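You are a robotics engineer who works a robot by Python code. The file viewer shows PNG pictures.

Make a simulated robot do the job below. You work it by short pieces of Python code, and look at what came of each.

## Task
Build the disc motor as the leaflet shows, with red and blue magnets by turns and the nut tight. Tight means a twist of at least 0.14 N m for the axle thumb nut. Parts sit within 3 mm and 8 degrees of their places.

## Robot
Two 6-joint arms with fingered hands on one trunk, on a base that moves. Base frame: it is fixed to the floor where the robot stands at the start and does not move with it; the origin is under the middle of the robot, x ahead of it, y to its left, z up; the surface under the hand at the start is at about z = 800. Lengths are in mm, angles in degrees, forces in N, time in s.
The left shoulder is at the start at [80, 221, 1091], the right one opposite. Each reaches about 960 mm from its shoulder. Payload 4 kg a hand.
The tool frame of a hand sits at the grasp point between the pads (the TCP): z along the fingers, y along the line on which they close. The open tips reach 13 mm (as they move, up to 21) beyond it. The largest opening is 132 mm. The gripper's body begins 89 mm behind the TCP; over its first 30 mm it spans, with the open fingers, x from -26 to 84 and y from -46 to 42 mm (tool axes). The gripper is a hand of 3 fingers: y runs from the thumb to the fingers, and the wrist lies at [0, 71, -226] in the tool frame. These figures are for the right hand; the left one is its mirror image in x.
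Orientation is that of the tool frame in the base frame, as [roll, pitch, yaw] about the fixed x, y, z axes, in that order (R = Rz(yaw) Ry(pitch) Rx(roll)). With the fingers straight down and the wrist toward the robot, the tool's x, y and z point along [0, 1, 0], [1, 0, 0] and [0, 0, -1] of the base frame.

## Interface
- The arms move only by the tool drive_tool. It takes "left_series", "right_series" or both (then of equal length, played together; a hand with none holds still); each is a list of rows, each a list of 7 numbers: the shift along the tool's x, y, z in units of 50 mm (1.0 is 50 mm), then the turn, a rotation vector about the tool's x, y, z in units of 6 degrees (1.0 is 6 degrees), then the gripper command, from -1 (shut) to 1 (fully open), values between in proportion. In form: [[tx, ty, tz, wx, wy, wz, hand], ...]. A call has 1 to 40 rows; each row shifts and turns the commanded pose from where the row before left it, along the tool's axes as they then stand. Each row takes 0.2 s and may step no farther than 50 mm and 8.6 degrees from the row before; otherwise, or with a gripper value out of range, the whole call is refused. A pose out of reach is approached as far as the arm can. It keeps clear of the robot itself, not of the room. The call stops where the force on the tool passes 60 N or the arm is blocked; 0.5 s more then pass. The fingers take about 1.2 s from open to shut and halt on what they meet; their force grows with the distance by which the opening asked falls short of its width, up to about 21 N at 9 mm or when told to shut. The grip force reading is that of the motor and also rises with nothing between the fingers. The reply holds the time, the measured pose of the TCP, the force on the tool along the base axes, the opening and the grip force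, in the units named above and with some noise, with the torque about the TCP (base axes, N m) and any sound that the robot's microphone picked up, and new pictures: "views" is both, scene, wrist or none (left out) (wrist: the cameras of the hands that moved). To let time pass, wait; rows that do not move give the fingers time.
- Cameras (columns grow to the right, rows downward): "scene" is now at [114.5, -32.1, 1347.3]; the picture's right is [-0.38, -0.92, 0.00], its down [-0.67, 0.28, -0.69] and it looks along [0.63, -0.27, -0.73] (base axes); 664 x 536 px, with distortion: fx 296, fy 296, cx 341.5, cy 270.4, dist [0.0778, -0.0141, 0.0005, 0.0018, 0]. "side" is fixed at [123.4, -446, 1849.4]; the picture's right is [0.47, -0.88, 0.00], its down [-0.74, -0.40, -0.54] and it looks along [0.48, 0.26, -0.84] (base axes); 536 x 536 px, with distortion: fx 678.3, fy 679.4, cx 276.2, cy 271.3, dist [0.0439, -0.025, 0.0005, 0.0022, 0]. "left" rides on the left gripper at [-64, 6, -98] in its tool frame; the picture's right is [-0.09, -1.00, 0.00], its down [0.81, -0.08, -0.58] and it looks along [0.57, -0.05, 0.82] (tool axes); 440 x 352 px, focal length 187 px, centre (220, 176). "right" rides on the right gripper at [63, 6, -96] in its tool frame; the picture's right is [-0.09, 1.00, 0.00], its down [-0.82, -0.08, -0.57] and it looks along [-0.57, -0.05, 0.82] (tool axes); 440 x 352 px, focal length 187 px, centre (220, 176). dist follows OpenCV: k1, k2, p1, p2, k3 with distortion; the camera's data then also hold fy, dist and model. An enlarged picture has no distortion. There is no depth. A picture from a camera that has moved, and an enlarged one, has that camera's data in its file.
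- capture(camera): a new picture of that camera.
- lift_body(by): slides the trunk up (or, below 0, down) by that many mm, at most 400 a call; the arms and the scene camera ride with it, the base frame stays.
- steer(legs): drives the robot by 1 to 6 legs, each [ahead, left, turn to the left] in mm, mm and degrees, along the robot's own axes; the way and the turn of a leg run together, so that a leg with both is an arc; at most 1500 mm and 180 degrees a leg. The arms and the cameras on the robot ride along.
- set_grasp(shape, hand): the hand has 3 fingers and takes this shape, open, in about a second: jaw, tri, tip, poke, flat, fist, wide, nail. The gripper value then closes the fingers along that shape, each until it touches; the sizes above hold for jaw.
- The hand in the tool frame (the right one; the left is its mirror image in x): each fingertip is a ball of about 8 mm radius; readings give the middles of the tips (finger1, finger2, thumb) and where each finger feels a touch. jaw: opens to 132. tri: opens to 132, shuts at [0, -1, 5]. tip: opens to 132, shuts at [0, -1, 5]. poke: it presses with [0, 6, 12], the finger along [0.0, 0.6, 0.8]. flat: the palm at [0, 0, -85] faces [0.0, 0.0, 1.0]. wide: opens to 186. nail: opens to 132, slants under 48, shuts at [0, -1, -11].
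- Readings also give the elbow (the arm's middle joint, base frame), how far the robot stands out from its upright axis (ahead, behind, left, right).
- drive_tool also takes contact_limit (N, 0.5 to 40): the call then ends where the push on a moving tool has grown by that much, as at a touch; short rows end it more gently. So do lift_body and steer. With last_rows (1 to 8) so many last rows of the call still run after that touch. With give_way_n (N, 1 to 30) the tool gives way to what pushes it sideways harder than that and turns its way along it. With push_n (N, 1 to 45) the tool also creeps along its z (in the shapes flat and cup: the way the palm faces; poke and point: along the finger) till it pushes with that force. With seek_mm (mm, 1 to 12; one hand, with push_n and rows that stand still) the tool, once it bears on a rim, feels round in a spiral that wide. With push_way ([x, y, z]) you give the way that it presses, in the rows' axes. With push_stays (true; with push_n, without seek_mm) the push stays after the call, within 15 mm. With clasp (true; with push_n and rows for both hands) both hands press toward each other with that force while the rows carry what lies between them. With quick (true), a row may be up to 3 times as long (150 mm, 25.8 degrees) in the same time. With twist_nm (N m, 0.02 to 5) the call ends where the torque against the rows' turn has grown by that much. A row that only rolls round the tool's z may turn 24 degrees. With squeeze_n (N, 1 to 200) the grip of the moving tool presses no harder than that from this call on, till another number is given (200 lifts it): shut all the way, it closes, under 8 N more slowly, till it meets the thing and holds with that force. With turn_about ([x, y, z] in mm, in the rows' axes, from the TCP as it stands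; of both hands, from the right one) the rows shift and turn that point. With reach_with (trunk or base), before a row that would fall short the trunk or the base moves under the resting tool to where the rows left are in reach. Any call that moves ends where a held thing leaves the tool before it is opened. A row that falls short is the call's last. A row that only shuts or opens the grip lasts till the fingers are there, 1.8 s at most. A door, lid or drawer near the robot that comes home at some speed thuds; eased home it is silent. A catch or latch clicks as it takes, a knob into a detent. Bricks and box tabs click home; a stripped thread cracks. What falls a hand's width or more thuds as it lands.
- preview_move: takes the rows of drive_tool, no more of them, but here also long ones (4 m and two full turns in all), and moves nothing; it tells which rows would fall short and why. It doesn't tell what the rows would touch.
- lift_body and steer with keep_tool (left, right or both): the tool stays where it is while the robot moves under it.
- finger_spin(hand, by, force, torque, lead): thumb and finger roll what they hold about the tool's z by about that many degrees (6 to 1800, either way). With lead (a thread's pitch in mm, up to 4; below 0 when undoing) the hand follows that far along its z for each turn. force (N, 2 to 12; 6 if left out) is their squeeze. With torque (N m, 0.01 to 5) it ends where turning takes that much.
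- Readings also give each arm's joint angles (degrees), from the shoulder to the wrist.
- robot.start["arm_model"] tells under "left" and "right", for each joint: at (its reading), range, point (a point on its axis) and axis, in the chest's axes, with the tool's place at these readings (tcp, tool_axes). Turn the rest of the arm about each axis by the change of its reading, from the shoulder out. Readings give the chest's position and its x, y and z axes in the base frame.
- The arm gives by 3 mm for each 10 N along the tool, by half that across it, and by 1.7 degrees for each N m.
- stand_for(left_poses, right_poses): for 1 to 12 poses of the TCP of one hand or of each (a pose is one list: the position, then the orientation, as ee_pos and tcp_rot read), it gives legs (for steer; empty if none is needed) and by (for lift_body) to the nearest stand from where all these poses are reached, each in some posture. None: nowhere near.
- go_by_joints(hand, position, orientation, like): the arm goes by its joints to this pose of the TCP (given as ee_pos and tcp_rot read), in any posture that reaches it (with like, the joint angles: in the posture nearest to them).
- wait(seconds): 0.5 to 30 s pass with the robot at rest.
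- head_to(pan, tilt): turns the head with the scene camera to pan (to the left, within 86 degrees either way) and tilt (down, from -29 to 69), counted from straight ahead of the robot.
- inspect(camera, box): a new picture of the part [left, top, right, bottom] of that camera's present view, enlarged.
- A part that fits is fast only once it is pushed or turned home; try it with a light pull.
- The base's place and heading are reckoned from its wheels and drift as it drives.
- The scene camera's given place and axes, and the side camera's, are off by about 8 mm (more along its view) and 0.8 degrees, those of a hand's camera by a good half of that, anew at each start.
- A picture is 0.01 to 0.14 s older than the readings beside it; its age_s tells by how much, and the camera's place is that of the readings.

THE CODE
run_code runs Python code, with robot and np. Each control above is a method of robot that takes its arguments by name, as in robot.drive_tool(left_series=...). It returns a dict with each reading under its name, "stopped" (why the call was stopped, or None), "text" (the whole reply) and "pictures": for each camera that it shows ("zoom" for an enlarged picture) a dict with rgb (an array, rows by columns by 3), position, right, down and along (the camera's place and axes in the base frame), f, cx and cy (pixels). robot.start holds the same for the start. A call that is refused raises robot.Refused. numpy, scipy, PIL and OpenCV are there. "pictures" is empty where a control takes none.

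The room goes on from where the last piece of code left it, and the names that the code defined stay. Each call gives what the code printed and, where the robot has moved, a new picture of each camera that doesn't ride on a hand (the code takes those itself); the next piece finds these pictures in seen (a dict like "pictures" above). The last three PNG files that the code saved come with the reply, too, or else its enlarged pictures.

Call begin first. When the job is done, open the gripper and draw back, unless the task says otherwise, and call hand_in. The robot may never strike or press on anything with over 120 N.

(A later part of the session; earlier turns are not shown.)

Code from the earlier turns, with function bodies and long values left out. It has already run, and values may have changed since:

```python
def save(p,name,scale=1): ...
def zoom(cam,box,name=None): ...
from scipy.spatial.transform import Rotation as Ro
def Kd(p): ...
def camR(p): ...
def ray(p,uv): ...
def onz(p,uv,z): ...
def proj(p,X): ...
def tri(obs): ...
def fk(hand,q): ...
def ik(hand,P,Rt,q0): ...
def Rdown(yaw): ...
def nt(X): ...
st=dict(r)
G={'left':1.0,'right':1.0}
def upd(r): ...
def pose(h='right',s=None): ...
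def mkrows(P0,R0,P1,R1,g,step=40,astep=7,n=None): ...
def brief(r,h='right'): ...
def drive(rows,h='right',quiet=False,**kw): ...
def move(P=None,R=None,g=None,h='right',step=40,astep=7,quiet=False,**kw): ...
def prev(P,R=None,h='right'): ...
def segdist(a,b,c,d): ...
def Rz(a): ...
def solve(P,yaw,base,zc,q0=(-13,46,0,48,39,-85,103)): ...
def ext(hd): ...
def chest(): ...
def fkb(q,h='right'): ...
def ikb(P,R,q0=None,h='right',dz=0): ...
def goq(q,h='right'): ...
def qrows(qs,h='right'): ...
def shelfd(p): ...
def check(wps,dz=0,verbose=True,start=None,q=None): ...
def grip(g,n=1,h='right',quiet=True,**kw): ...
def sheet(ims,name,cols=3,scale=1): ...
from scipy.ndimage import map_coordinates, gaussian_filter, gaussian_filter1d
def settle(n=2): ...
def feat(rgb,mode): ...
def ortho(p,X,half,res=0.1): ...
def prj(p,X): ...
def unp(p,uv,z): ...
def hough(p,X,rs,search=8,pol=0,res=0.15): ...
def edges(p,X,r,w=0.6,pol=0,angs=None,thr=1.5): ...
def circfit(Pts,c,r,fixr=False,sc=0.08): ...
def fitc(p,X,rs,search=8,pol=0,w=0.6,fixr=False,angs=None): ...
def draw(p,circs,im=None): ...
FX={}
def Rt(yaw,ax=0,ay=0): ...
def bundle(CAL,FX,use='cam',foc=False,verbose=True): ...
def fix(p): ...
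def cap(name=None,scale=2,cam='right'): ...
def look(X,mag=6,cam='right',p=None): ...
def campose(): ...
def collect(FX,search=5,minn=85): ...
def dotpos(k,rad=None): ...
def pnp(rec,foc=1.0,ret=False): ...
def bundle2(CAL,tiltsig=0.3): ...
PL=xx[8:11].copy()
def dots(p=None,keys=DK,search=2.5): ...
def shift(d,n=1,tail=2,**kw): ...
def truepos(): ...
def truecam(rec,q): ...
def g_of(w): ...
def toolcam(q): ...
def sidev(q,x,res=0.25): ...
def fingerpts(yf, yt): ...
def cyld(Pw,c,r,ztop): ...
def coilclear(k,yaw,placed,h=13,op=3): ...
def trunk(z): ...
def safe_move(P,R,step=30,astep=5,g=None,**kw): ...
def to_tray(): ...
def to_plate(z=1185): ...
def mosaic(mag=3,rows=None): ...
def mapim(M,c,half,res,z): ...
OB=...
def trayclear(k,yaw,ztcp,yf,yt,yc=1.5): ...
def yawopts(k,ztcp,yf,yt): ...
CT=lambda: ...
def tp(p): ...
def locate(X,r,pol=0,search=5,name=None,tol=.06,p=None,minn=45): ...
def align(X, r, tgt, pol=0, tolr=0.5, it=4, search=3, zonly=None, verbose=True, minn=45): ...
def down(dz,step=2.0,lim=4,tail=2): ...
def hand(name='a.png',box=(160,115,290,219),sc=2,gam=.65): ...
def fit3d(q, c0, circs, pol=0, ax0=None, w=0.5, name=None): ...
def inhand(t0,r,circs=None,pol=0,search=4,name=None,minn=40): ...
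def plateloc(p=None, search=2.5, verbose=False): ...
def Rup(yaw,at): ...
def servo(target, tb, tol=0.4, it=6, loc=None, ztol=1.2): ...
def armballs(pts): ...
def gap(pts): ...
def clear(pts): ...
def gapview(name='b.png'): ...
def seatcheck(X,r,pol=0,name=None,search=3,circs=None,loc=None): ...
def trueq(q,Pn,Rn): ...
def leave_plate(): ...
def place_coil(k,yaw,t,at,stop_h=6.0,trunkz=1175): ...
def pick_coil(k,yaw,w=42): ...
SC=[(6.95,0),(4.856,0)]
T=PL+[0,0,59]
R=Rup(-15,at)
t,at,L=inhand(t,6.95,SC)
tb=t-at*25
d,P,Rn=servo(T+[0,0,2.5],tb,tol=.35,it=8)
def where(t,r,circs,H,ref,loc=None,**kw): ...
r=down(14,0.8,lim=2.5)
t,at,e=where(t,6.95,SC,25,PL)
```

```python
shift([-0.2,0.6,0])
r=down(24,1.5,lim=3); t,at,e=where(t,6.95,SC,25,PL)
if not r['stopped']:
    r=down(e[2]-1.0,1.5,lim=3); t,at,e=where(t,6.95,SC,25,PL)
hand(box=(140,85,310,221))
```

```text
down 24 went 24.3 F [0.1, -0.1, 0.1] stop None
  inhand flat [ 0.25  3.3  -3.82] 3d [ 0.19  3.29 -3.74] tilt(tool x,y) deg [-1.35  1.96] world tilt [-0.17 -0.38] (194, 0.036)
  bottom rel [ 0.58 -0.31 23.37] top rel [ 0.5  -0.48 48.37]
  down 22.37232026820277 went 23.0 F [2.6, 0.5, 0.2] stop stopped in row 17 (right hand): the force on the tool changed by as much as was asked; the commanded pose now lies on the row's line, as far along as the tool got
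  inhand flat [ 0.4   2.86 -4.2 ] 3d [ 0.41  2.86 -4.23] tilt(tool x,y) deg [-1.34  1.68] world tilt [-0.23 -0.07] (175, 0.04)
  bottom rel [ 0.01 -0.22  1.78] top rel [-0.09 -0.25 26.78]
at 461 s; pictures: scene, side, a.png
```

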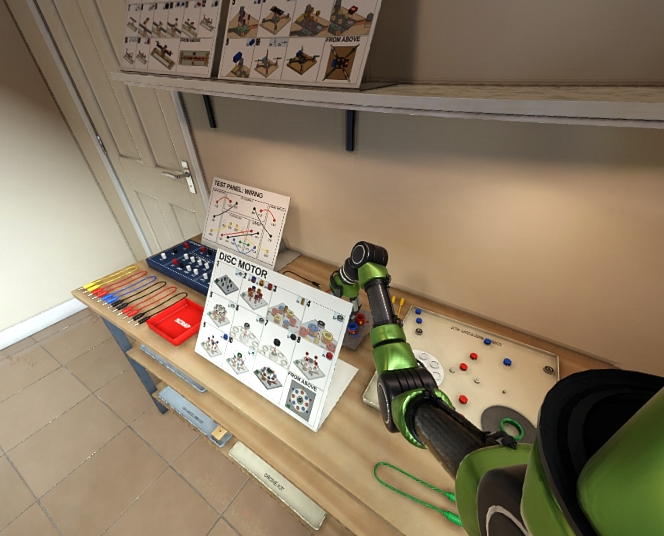

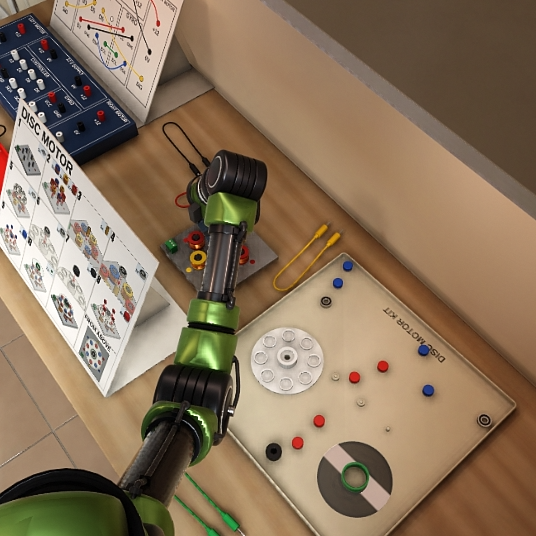

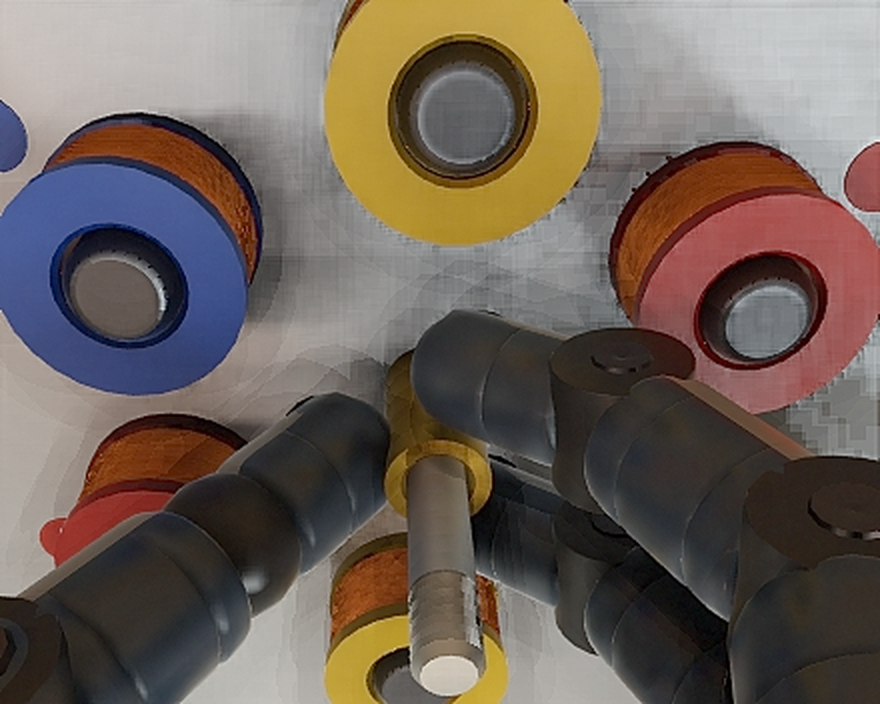

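```python
r=grip(g_of(20),2); brief(r); r=shift([0,0,18],n=6)
seatcheck(PL+[0,0,25.5],6.95,circs=SC,name='b.png'); 
r=shift([0,0,40],n=8); brief(r)
seatcheck(PL+[0,0,25.5],6.95,circs=SC); hand(box=(140,45,310,181))
```

```text
t 462.8 pos [703.0, -7.0, 836.7] rot [178.6, 1.3, -14.9] F [-0.1, -0.5, -0.7] M [0.02, 0.03, -0.01] w 19.9 gf 0.0 stop None
  seat: flat [-0.23  0.01 -0.31] 3d [-0.16 -0.01 -0.2 ] tilt [-0.27 -0.02] (155, 0.036) ['Yf', 'Bl', 'Rr']
t 466.6 pos [702.9, -7.3, 896.3] rot [178.6, 1.3, -14.9] F [-0.2, -0.2, 1.0] M [-0.02, -0.01, -0.01] w 19.9 gf 0.2 stop None
  seat: flat [-0.09 -0.01  0.1 ] 3d [-0.1  -0.01  0.06] tilt [-0.14  0.12] (155, 0.043) ['Yf', 'Bl', 'Rr']
at 467 s; pictures: scene, side, b.png, a.png
```

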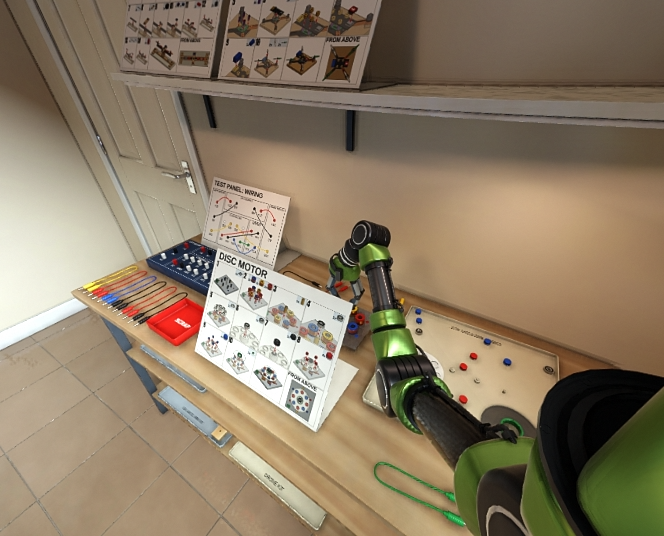

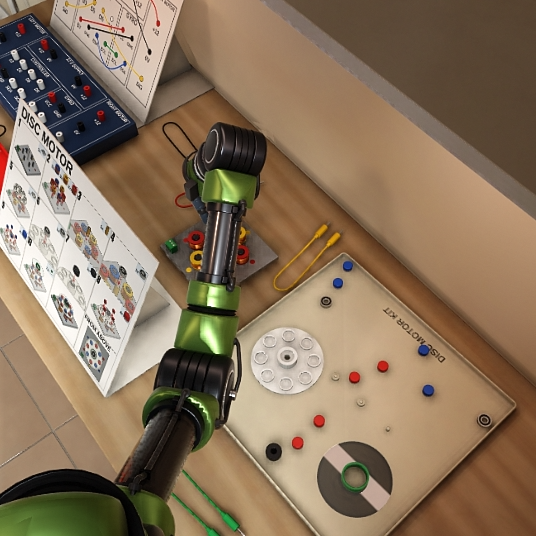

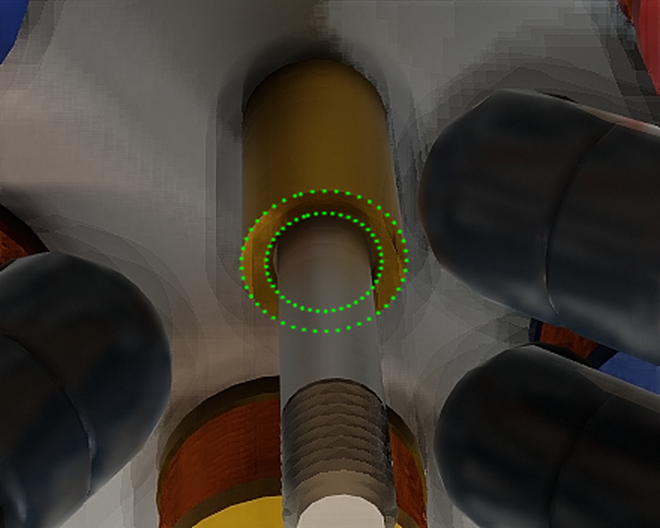

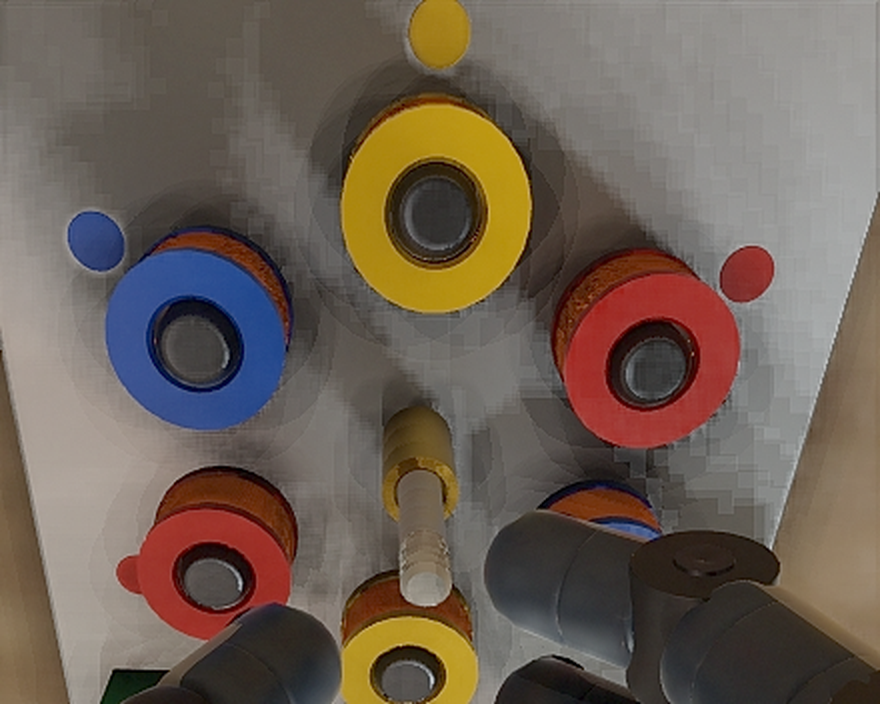

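```python
leave_plate(); to_tray()
yawopts('bear1',818,23,24)
X=FX['bear1'][0].copy(); grip(g_of(32),1)
safe_move(X+[0,0,70],Rt(-15)); safe_move(X+[0,0,28],Rt(-15),step=15); settle()
L=locate(X,9.2,1,search=4,name='a.png'); print(L['c'],L['t'],L['n'],L['rms'])
for rr in (4.4,4.9,6.0,11.0):
    f=fitc(L['q'],L['f']['c'],[rr],0,w=.4); print(rr,f and (f['c']-L['f']['c'],f['r']*9.2/L['f']['r'],f['n']))
q1=hand(None,box=(150,105,300,225)); print(st['right_fingertips'])
r=upd(robot.set_grasp(shape='nail',hand='right')); G['right']=1; r=grip(g_of(32),2); print(r['right_fingertips'])
q2=hand(None,box=(150,105,300,225))
sheet([(255*(q['rgb']/255.)**.55).astype(np.uint8) for q in (q1,q2)],'b.png',2,1.5)
```

```text
bear1 [(-70, 4.4, 103), (-60, 8.5, 95), (-50, 13.2, 90), (-40, 14.3, 88), (-30, 13.0, 88), (-20, 12.6, 89), (-10, 13.1, 88), (0, 14.4, 89), (10, 16.7, 93), (20, 13.5, 99), (30, 9.5, 107)]
[ 700.45 -233.78  811.19] [ 2.05 -0.55 28.13] 120 0.02359322417893514
4.4 (array([-0.04, -0.31,  0.  ]), np.float64(4.503215935600912), 85)
4.9 (array([ 0.01, -0.  ,  0.  ]), np.float64(4.747002312088737), 109)
6.0 (array([ 0.  , -0.01,  0.  ]), np.float64(5.963416706968306), 120)
11.0 (array([ 0.04, -0.01,  0.  ]), np.float64(10.90496378100684), 118)
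[[11.4, 23.5, 5.0], [-12.4, 24.1, 4.7], [-0.8, -24.4, 4.7]]
[[12.1, 24.2, -11.1], [-12.4, 24.4, -11.6], [0.3, -24.1, -11.8]]
at 479 s; pictures: scene, side, a.png, b.png
```

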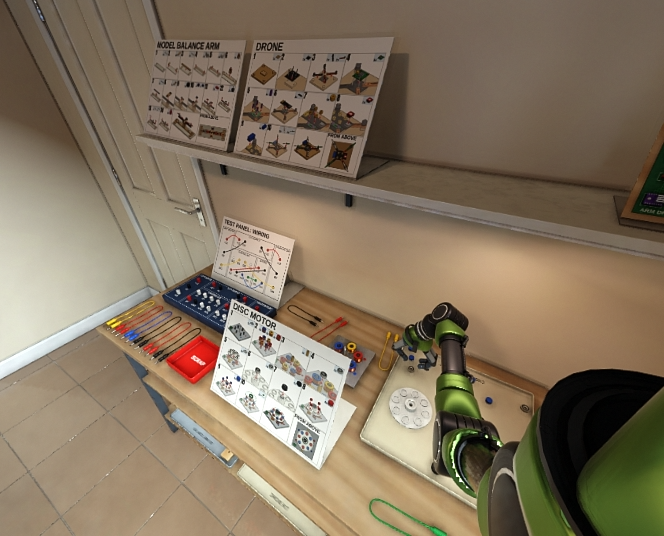

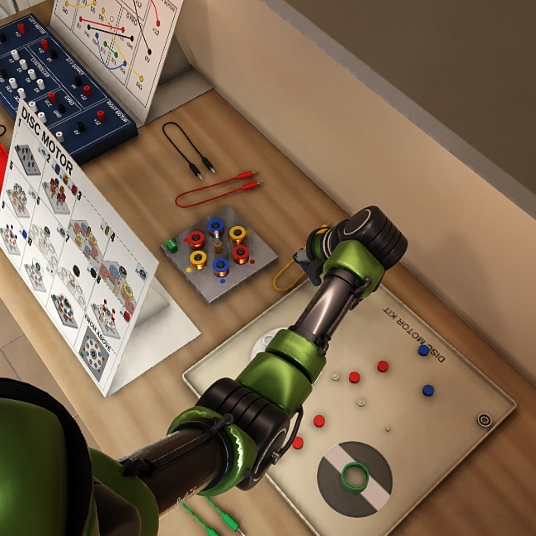

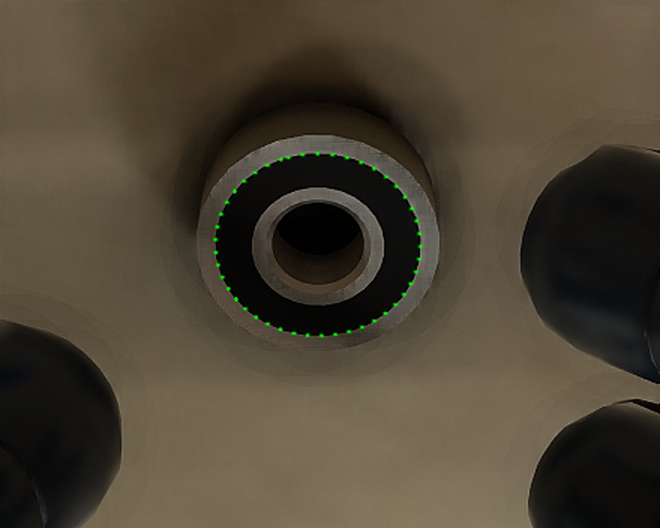

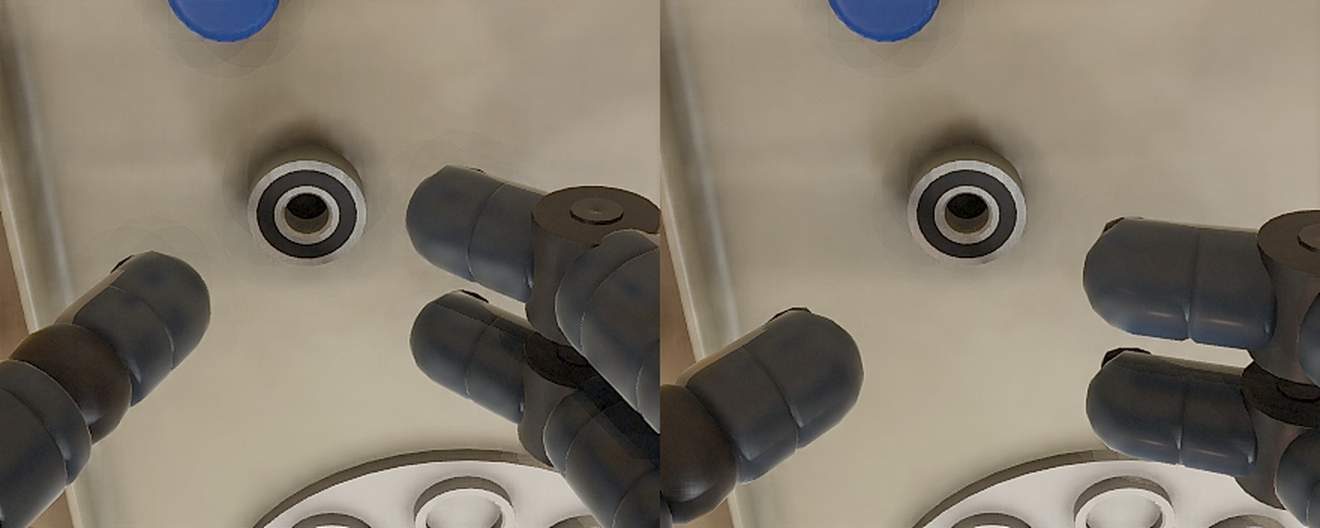

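```python
BC=[(9.23,0,1),(5.98,0,-1)]
r=upd(robot.set_grasp(shape='tip',hand='right')); G['right']=1; r=grip(g_of(30),2)
L=align(L['c'],9.23,(0,2,None),pol=1,tolr=.6)
r=down(L['t'][2]-10,3); assert not r['stopped']
L=align(L['c'],9.23,(0,2,None),pol=1,tolr=.5,it=5)
r=down(7,0.5,lim=2); brief(r)
L=locate(L['c'],9.23,1,3); print(L['t'],L['c'])
hand(box=(150,105,300,225))
```

```text
tool [ 1.83 -0.58 28.69] n 120 d [2.41 2.06 0.  ]
  tool [-0.36  1.9  28.94] n 120 d [-0.36  0.19  0.  ]
  down 18.941933493257448 went 18.9 F [-0.6, -0.3, 0.0] stop None
  tool [-0.44  1.96 10.93] n 120 d [-0.43  0.15  0.  ]
  down 7 went 4.6 F [0.6, 1.0, 0.3] stop stopped in row 11 (right hand): the force on the tool changed by as much as was asked; the commanded pose now lies on the row's line, as far along as the tool got
t 488.2 pos [701.0, -231.8, 817.9] rot [179.9, 0.2, -14.8] F [0.6, 1.0, 0.3] M [0.0, 0.0, -0.01] w 31.8 gf 0.1 stop stopped in row 11 (right hand): the force on the tool changed by as much as was asked; the commanded pose now lies on the row's line, as far along as the tool got
[-0.67  2.28  6.58] [ 699.92 -234.15  811.42]
at 488 s; pictures: scene, side, a.png
```

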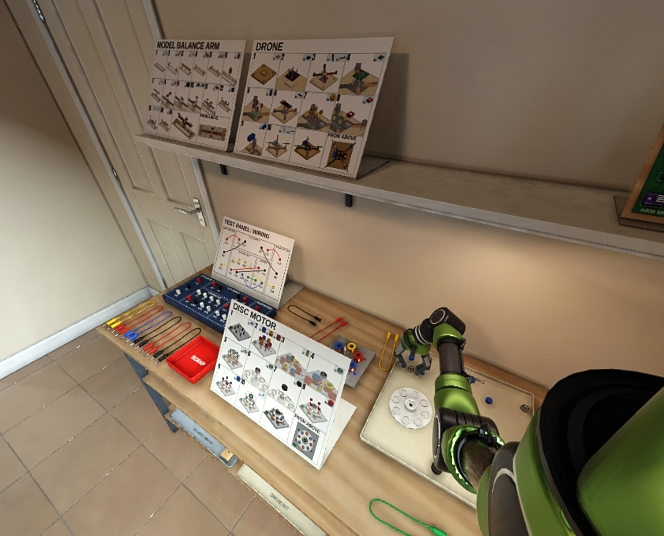

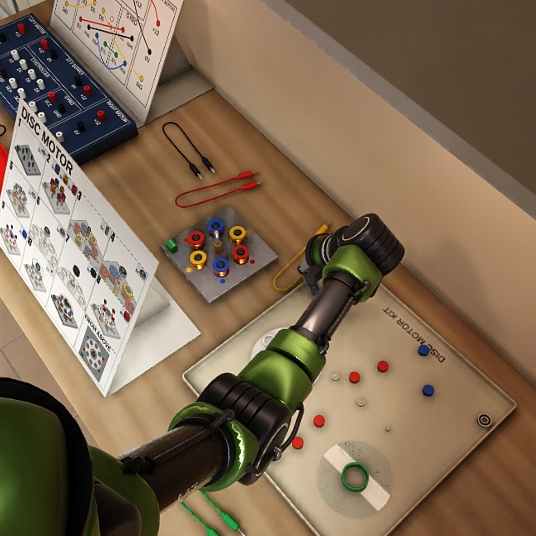

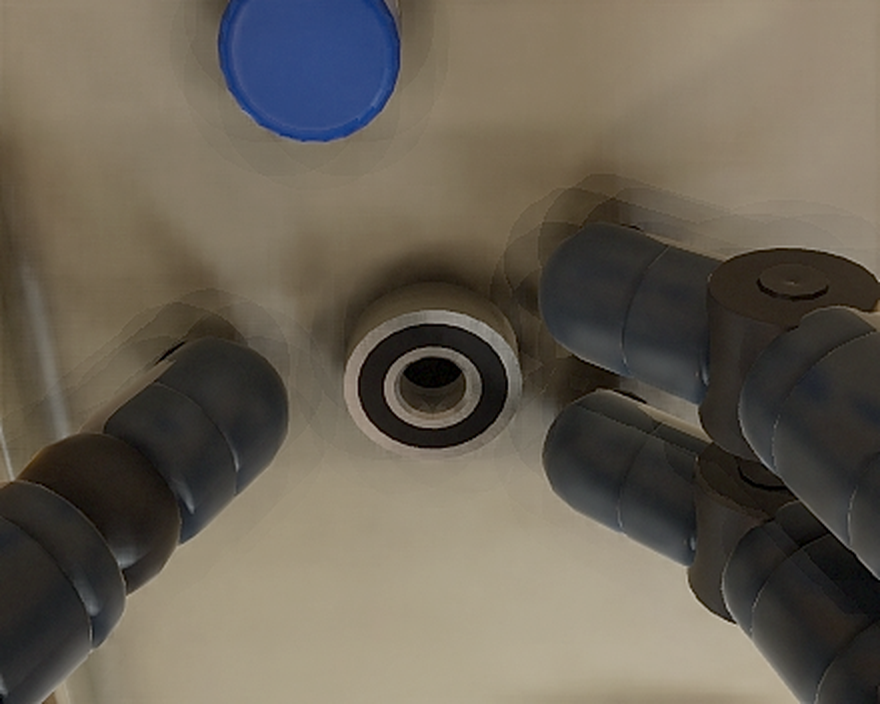

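```python
r=drive([[0,0,0,0,0,0,G['right']]]*4,push_n=3); print(r['right_fingertips'])
L=locate(L['c'],9.23,1,3); print(L['t'])
r=drive([[0,0,0,0,0,0,-1]]*3,push_n=3,squeeze_n=5); print(r['right_fingertips'])
t,at,L=inhand(L['t'],9.23,BC,pol=1)
r=shift([0,0,6],n=3); brief(r); t,at,L=inhand(t,9.23,BC,pol=1); print(L['c'])
upd(robot.wait(seconds=3)); t,at,L=inhand(t,9.23,BC,pol=1); print(L['c'])
hand(box=(150,105,300,225))
```

```text
t 489.5 pos [701.4, -231.9, 818.3] rot [179.9, 0.1, -14.8] F [-0.6, 0.1, 4.6] M [0.01, -0.01, 0.05] w 28.7 gf 0.0 stop None
   > right_touch: [[11.5, 23.3, 14.9], -, [0.2, -25.5, 14.9]]
[[12.0, 23.8, 5.1], [-11.9, 22.2, 5.1], [0.1, -24.1, 4.6]]
[-0.98  2.33  7.08]
t 490.7 pos [700.6, -230.9, 818.4] rot [-180.0, 0.2, -14.8] F [0.6, 0.4, 2.0] M [0.03, 0.01, -0.01] w 13.4 gf 5.1 stop None
   > right_touch: [[6.4, 9.6, 7.1], [-7.7, 10.8, 7.2], [-1.4, -8.5, 7.3]]
[[12.8, 12.1, 5.4], [-11.9, 14.9, 4.7], [0.5, -15.4, 4.2]]
  inhand flat [-0.63  1.81  6.87] 3d [-0.57  1.81  6.76] tilt(tool x,y) deg [-0.11 -0.14] world tilt [-0.12  0.05] (211, 0.026)
t 491.9 pos [700.4, -232.1, 823.0] rot [179.9, 0.2, -14.8] F [0.0, 0.1, 0.3] M [0.01, 0.01, 0.01] w 10.5 gf 5.0 stop None
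   > right_touch: [[6.9, 8.6, 13.5], [-7.0, 8.7, 13.3], [-0.5, -9.8, 12.2]]
  inhand flat [-0.16  0.59  9.66] 3d [-0.53  0.4  10.11] tilt(tool x,y) deg [-0.95 -3.79] world tilt [0.16 3.91] (124, 0.029)
[ 701.51 -232.59  813.51]
  inhand flat [-0.14  0.59  9.63] 3d [-0.44  0.4   9.96] tilt(tool x,y) deg [-1.16 -3.79] world tilt [-0.06  3.95] (120, 0.025)
[ 701.57 -232.58  813.83]
at 495 s; pictures: scene, side, a.png
```

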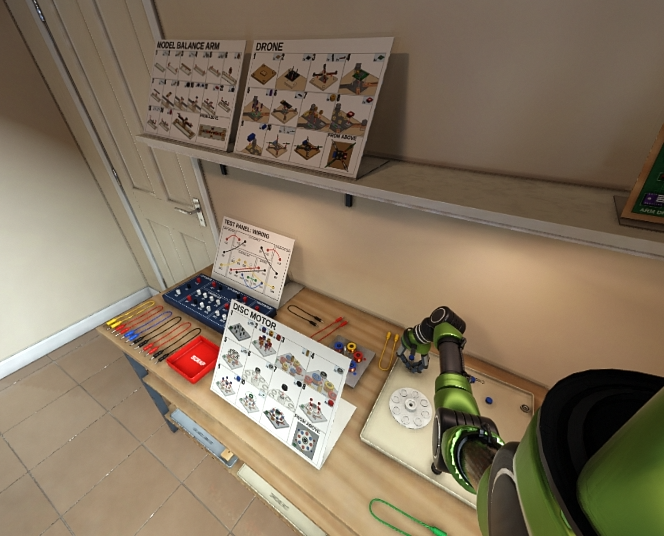

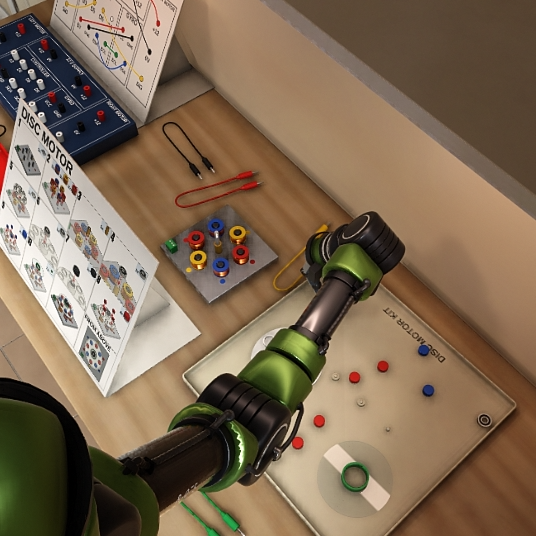

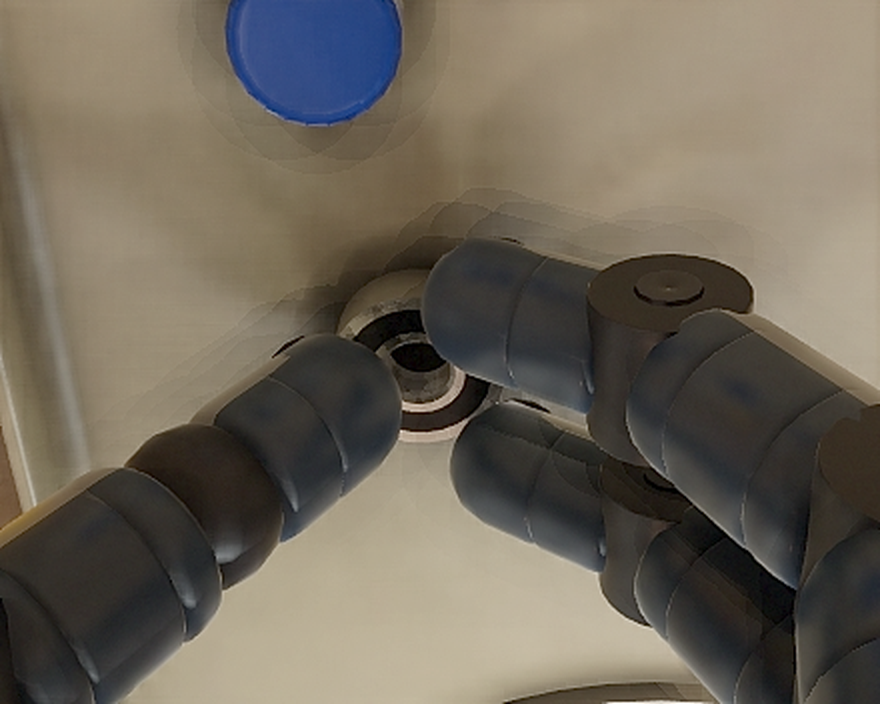

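```python
r=down(4,0.5,lim=1.8); r=grip(g_of(32),2); r=shift([0,0,12],n=4)
r=upd(robot.set_grasp(shape='nail',hand='right')); G['right']=1; r=grip(g_of(30),2)
L=locate([700.5,-233.5,811.4],9.23,1,4); print(L['c'],L['t'])
L=align(L['c'],9.23,(0,1.5,None),pol=1,tolr=.6)
r=down(L['t'][2]+2,2); 
L=align(L['c'],9.23,(0,1.5,None),pol=1,tolr=.5,it=5)
r=down(10,0.5,lim=2); brief(r)
L=locate(L['c'],9.23,1,3); print(L['t'],L['c'])
hand(box=(150,115,300,235))
```

```text
down 4 went 1.1 F [0.0, 1.2, 0.3] stop stopped in row 7 (right hand): the force on the tool changed by as much as was asked; the commanded pose now lies on the row's line, as far along as the tool got
[ 700.85 -233.32  812.08] [ 0.1   1.2  22.15]
  tool [ 0.09  1.19 22.17] n 120 d [0.15 0.32 0.  ]
  down 24.172195718883092 went 24.4 F [0.1, 0.4, 0.8] stop None
  tool [ 0.24  1.28 -2.1 ] n 120 d [0.29 0.15 0.  ]
  down 10 went 6.9 F [-0.2, 0.8, 1.1] stop stopped in row 17 (right hand): the force on the tool changed by as much as was asked; the commanded pose now lies on the row's line, as far along as the tool got
t 510.4 pos [701.4, -232.5, 803.1] rot [-180.0, 0.2, -14.8] F [-0.2, 0.8, 1.1] M [0.01, -0.01, -0.02] w 30.1 gf 0.0 stop stopped in row 17 (right hand): the force on the tool changed by as much as was asked; the commanded pose now lies on the row's line, as far along as the tool got
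   > right_touch: [-, -, [1.7, -23.0, -1.0]]
[-0.15  0.66 -9.22] [ 700.37 -233.38  811.8 ]
at 510 s; pictures: scene, side, a.png
```

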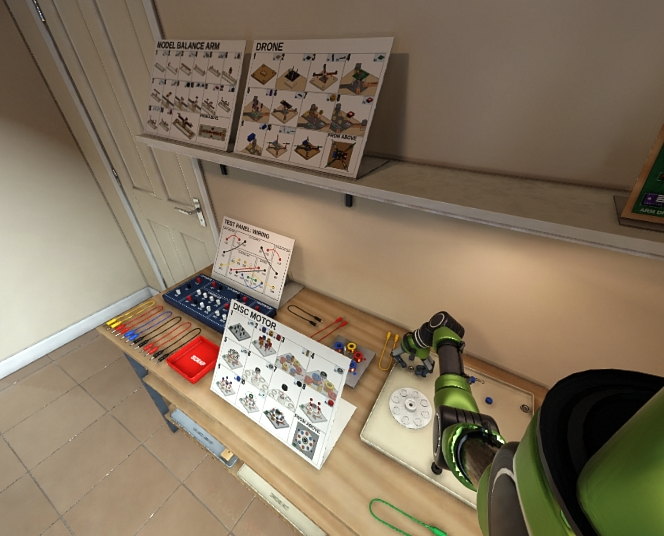

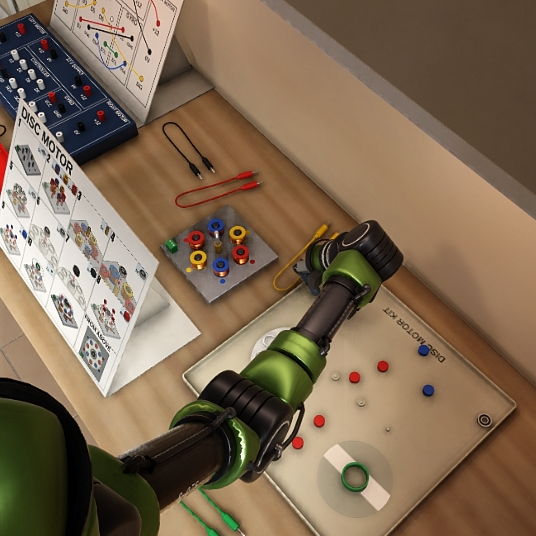

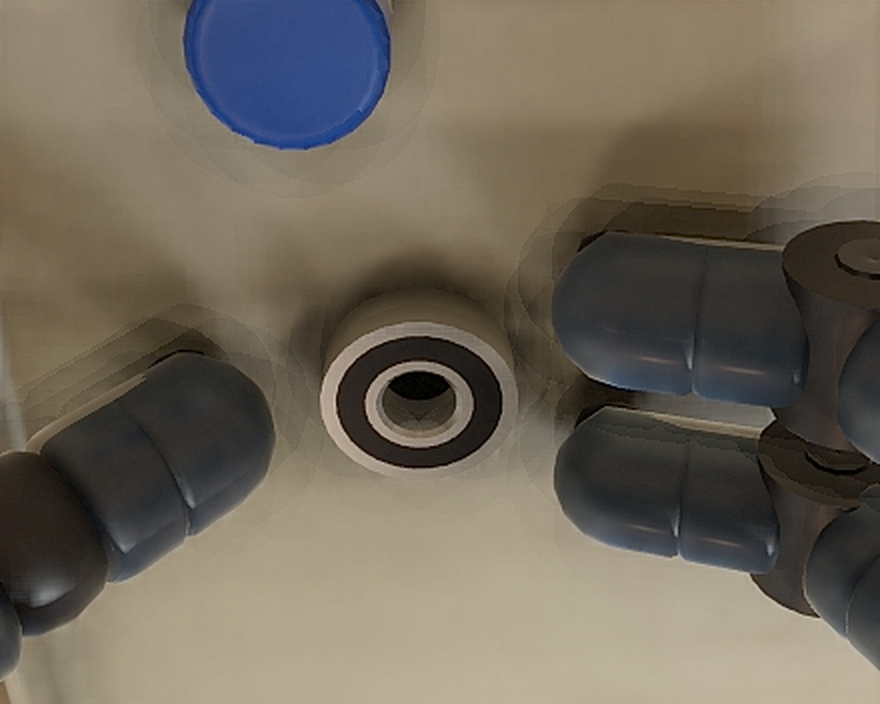

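```python
r=drive([[0,0,0,0,0,0,G['right']]]*3,push_n=3); print(r['right_fingertips'])
r=drive([[0,0,0,0,0,0,-1]]*3,push_n=3,squeeze_n=5); print(r['right_fingertips'])
t,at,L=inhand(L['t'],9.23,BC,pol=1)
r=shift([0,0,8],n=2); brief(r); t,at,L=inhand(t,9.23,BC,pol=1); print(L['c'])
r=upd(robot.wait(seconds=3)); brief(r); t,at,L=inhand(t,9.23,BC,pol=1); print(L['c'])
hand(box=(150,115,300,235))
```

```text
t 511.1 pos [701.6, -232.0, 803.2] rot [-179.9, 0.1, -14.8] F [0.2, -0.9, 5.2] M [0.08, -0.03, -0.01] w 29.4 gf 0.1 stop None
   > right_touch: [-, -, [0.3, -23.3, -0.9]]
[[12.0, 23.0, -10.5], [-11.8, 23.6, -9.3], [-0.1, -24.0, -12.1]]
t 512.8 pos [701.4, -232.1, 802.9] rot [179.9, 0.2, -14.8] F [1.0, 1.4, 2.8] M [0.0, -0.02, -0.01] w 13.1 gf 4.6 stop None
   > right_touch: [[6.5, 8.4, -4.3], [-6.6, 9.8, -3.4], [0.3, -10.8, -8.2]]
[[12.2, 13.8, -10.9], [-12.1, 13.6, -10.1], [0.7, -16.2, -11.9]]
  inhand flat [ 0.53  0.69 -9.42] 3d [ 0.55  0.69 -9.46] tilt(tool x,y) deg [-0.04 -0.08] world tilt [0.02 0.01] (222, 0.022)
t 514.0 pos [701.3, -233.6, 809.3] rot [179.9, 0.2, -14.8] F [-0.1, -0.1, 0.1] M [0.01, -0.04, -0.02] w 10.9 gf 5.2 stop None
   > right_touch: [[6.9, 8.1, -2.1], [-6.5, 6.8, -2.8], [0.6, -11.5, -3.0]]
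Traceback (most recent call last):
  File "code74", line 5, in <module>
    r=shift([0,0,8],n=2); brief(r); t,at,L=inhand(t,9.23,BC,pol=1); print(L['c'])
                                           ~~~~~~^^^^^^^^^^^^^^^^^
  File "code50", line 22, in inhand
    p=cap(); P,R=tp(p); L=locate(P+R@np.array(t0,float),r,pol,search,p=p,minn=minn)
                          ~~~~~~^^^^^^^^^^^^^^^^^^^^^^^^^^^^^^^^^^^^^^^^^^^^^^^^^^^
  File "code48", line 33, in locate
    assert f and f['n']>minn,('no fit',f and f['n'])
           ^^^^^^^^^^^^^^^^^
AssertionError: ('no fit', 39)
at 514 s; pictures: scene, side, 1169_zoom.png, 1172_zoom.png
```

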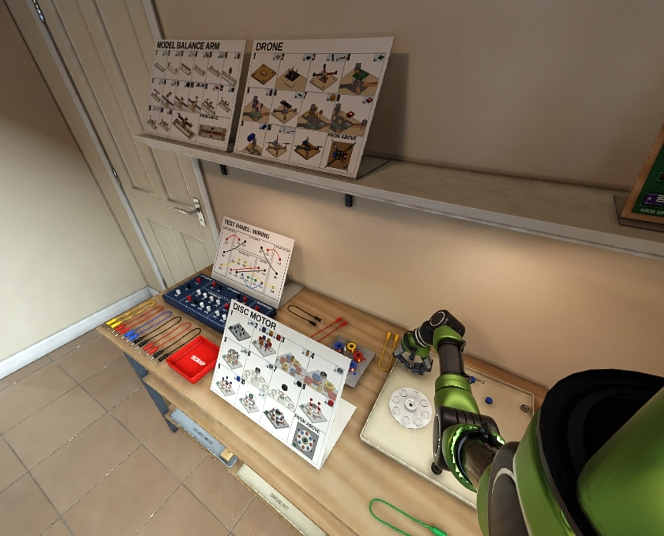

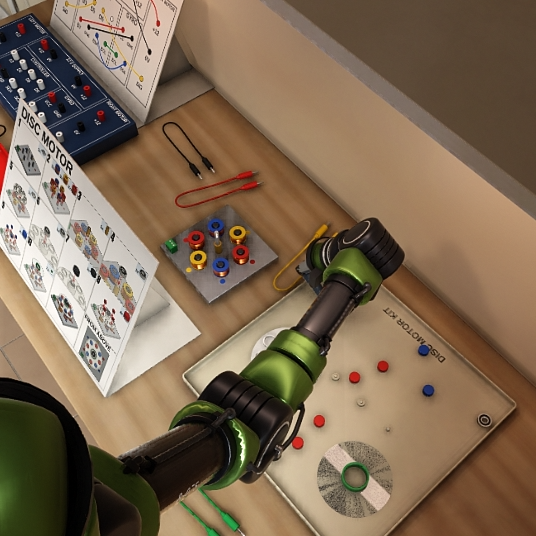

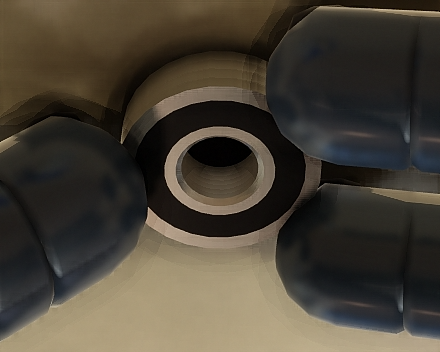

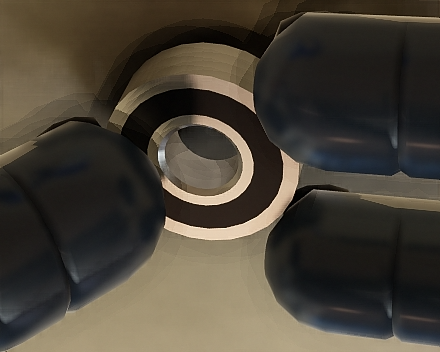

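```python
from scipy.optimize import differential_evolution
def search3d(q,c0,circs,rng=4,trng=20,ax0=(0,0,1),seed=0):
    im=gaussian_filter(np.sqrt(q['rgb'].astype(np.float32))*10,(1.2,1.2,0)); a=np.linspace(0,2*np.pi,48,endpoint=False); U=np.c_[np.cos(a),np.sin(a),0*a]
    Rl=Ro.align_vectors([ax0],[[0,0,1]])[0].as_matrix(); CR=camR(q); Wd=q['rgb'].shape[1];H=q['rgb'].shape[0]
    def samp(W):
        Xc=(W-q['position'])@CR; u=(q['f']*Xc[...,0]/Xc[...,2]+q['cx']-.5).round().clip(0,Wd-1).astype(int); v=(q['f']*Xc[...,1]/Xc[...,2]+q['cy']-.5).round().clip(0,H-1).astype(int); return im[v,u]
    def cost(x):
        x=np.atleast_2d(x.T); Rx=Rl@Ro.from_rotvec(np.radians(np.c_[x[:,3],x[:,4],0*x[:,3]])).as_matrix(); s=0
        for r,h,*pl in circs:
            g=[samp(c0+x[:,None,:3]+np.einsum('nij,kj->nki',Rx,U*(r+d)+[0,0,h])) for d in (0.3,-0.3)]; g=g[0]-g[1]
            s=s+np.clip(np.linalg.norm(g,axis=2) if not pl or pl[0]==0 else pl[0]*g.mean(2)*1.7,-10,25).mean(1)
        return -s
    s=differential_evolution(cost,[(-rng,rng)]*3+[(-trng,trng)]*2,popsize=40,maxiter=120,tol=1e-3,vectorized=True,updating='deferred',seed=seed,polish=False)
    return c0+s.x[:3],Rl@Ro.from_rotvec(np.radians([s.x[3],s.x[4],0])).as_matrix()[:,2],-s.fun
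def inhand2(t0,circs,at0=None,rng=4,trng=20,name=None,mag=None):
    p=cap(); P,R=tp(p); X=P+R@np.array(t0,float); r=max(c[0] for c in circs); dep=(X-p['position'])@p['along']
    q=look(X,mag or min(6,max(1.5,352/(187*(2*r+2*rng+6)/dep))),p=p); ax0=R@np.array(at0 if at0 is not None else [0,0,-1.])
    best=max((search3d(q,X,circs,rng,trng,ax0,seed=s) for s in range(2)),key=lambda v:v[2])
    c,ax,info=fit3d(q,best[0],circs,ax0=best[1],w=.4,name=name)
    t=R.T@(c-P); at=R.T@ax; print('  inhand',t,'tilt(tool x,y)',np.degrees(np.arcsin(at[:2])),'world',np.degrees(np.arcsin(ax[:2])),info,round(best[2],1),'z',c[2].round(1))
    return t,at,dict(c=c,q=q,P=P,R=R,ax=ax)
t,at,L=inhand2([0.5,0,-7],BC,name='b.png')
r=upd(robot.wait(seconds=3)); brief(r); t,at,L=inhand2(t,BC,at,2,8)
hand(box=(150,115,300,235))
```

```text
inhand [ 0.81 -1.5  -6.81] tilt(tool x,y) [  2.77 -11.66] world [ 5.66 10.46] (198, 0.028) 45.9 z 814.9
t 517.0 pos [701.0, -233.4, 809.2] rot [179.9, 0.2, -14.8] F [-0.5, -0.4, 0.5] M [-0.02, -0.01, 0.0] w 10.4 gf 5.3 stop None
   > right_touch: [[7.5, 8.4, -2.0], [-6.8, 6.8, -3.2], [-0.3, -11.7, -1.7]]
  inhand [ 0.85 -1.56 -6.73] tilt(tool x,y) [  2.51 -12.66] world [ 5.67 11.49] (196, 0.025) 46.0 z 814.7
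at 517 s; pictures: scene, side, b.png, a.png
```

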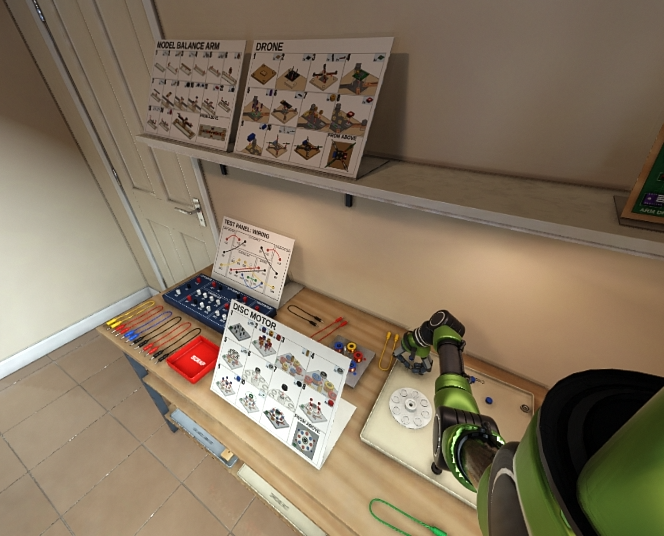

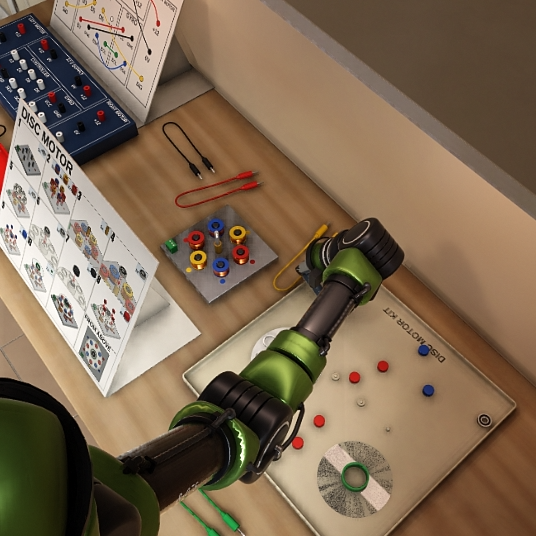

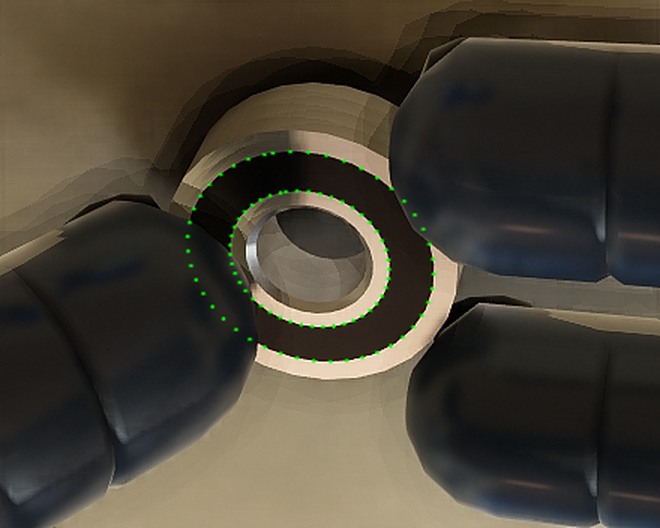

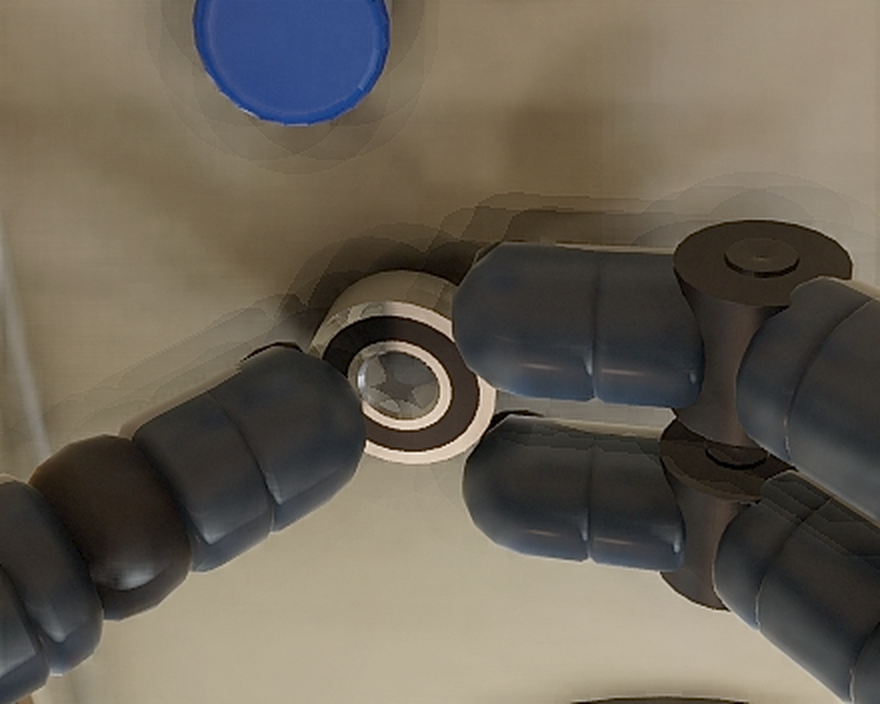

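```python
r=down(3.5,0.5,lim=2); r=grip(g_of(30),2); r=shift([0,0,28],n=6)
r=upd(robot.set_grasp(shape='tip',hand='right')); G['right']=1; r=grip(g_of(30),2)
def take_flat(X,r0,circs,pol,H,yc=1.5,sq=4,press=3):
    L=locate(X,r0,pol,5); L=align(L['c'],r0,(0,yc,None),pol=pol,tolr=.7)
    r=down(L['t'][2]-(14-H)-3.5,3); assert not r['stopped']
    L=align(L['c'],r0,(0,yc,None),pol=pol,tolr=.5,it=5)
    r=down(L['t'][2]-(14-H)-0.5,0.7,lim=2.5)
    r=drive([[0,0,0,0,0,0,G['right']]]*3,push_n=press,quiet=True)
    L=locate(L['c'],r0,pol,3); print('  on floor',L['t'],L['c'])
    r=drive([[0,0,0,0,0,0,-1]]*3,push_n=press,squeeze_n=sq)
    t,at,_=inhand2(L['t'],circs,None,2.5,8)
    r=shift([0,0,8],n=4); brief(r); return inhand2(t+[0,0,1.5],circs,None,3.5,15)
t,at,L=take_flat([700.5,-233.5,811.6],9.23,BC,1,7)
for i in range(2):
    shift([20,0,0],n=1,tail=0); shift([-20,0,0],n=1,tail=0); shift([0,-15,0],n=1,tail=0); shift([0,15,0],n=1,tail=2)
    r=upd(robot.wait(seconds=6)); t,at,L=inhand2(t,BC,at,2,8)
brief(r); hand(box=(150,105,300,225))
```

```text
down 3.5 went 1.3 F [-0.1, -0.1, 0.4] stop stopped in row 7 (right hand): the force on the tool changed by as much as was asked; the commanded pose now lies on the row's line, as far along as the tool got
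  tool [ 0.36 -0.81 22.79] n 120 d [0.92 2.15 0.  ]
  tool [-0.16  1.48 23.32] n 120 d [-0.17  0.06  0.  ]
  down 12.821970490263244 went 13.4 F [0.6, 0.0, 0.2] stop None
  tool [ 0.53  1.81 10.6 ] n 120 d [ 0.42 -0.43  0.  ]
  tool [ 0.58  1.78 10.59] n 120 d [ 0.48 -0.41  0.  ]
  tool [-0.44  1.49  9.89] n 120 d [-0.44  0.12  0.  ]
  down 2.390687840057737 went 1.1 F [-0.6, 0.4, 1.0] stop None
  on floor [-1.24  1.3   6.7 ] [ 700.83 -230.78  810.86]
t 532.5 pos [702.3, -230.9, 821.3] rot [179.9, 0.0, -14.9] F [-0.8, -1.1, 3.6] M [0.02, 0.01, 0.0] w 10.6 gf 4.3 stop None
   > right_touch: [[7.2, 8.9, 8.6], [-9.8, 14.5, 11.8], [-1.5, -10.8, 10.4]]
  inhand [-1.39  2.38  7.27] tilt(tool x,y) [-0.03  0.13] world [-0.1  -0.01] (224, 0.022) 47.3 z 811.3
t 534.0 pos [704.3, -232.1, 825.4] rot [-180.0, 0.1, -14.9] F [-0.1, -0.2, 1.2] M [0.0, 0.0, 0.01] w 0.0 gf 2.6 stop stopped in row 6 (right hand): the held thing left the tool; the commanded pose is now the measured one
   > right_touch: [-, [-8.1, 7.1, 14.6], -]
  inhand [-0.23  1.28 13.4 ] tilt(tool x,y) [0.47 1.6 ] world [ 0.17 -1.72] (76, 0.047) 18.1 z 812.3
  inhand [ 0.69  1.99 18.15] tilt(tool x,y) [-0.   -7.21] world [1.85 6.98] (38, 0.072) 5.3 z 806.1
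  inhand [-1.09  4.14 16.71] tilt(tool x,y) [ -6.66 -15.66] world [-2.45 16.9 ] (48, 0.063) 10.0 z 807.2
t 552.0 pos [703.6, -231.9, 824.6] rot [180.0, 0.2, -14.7] F [0.6, 0.1, 1.9] M [-0.03, 0.0, -0.01] w 0.0 gf 4.2 stop None
at 552 s; pictures: scene, side, a.png
```

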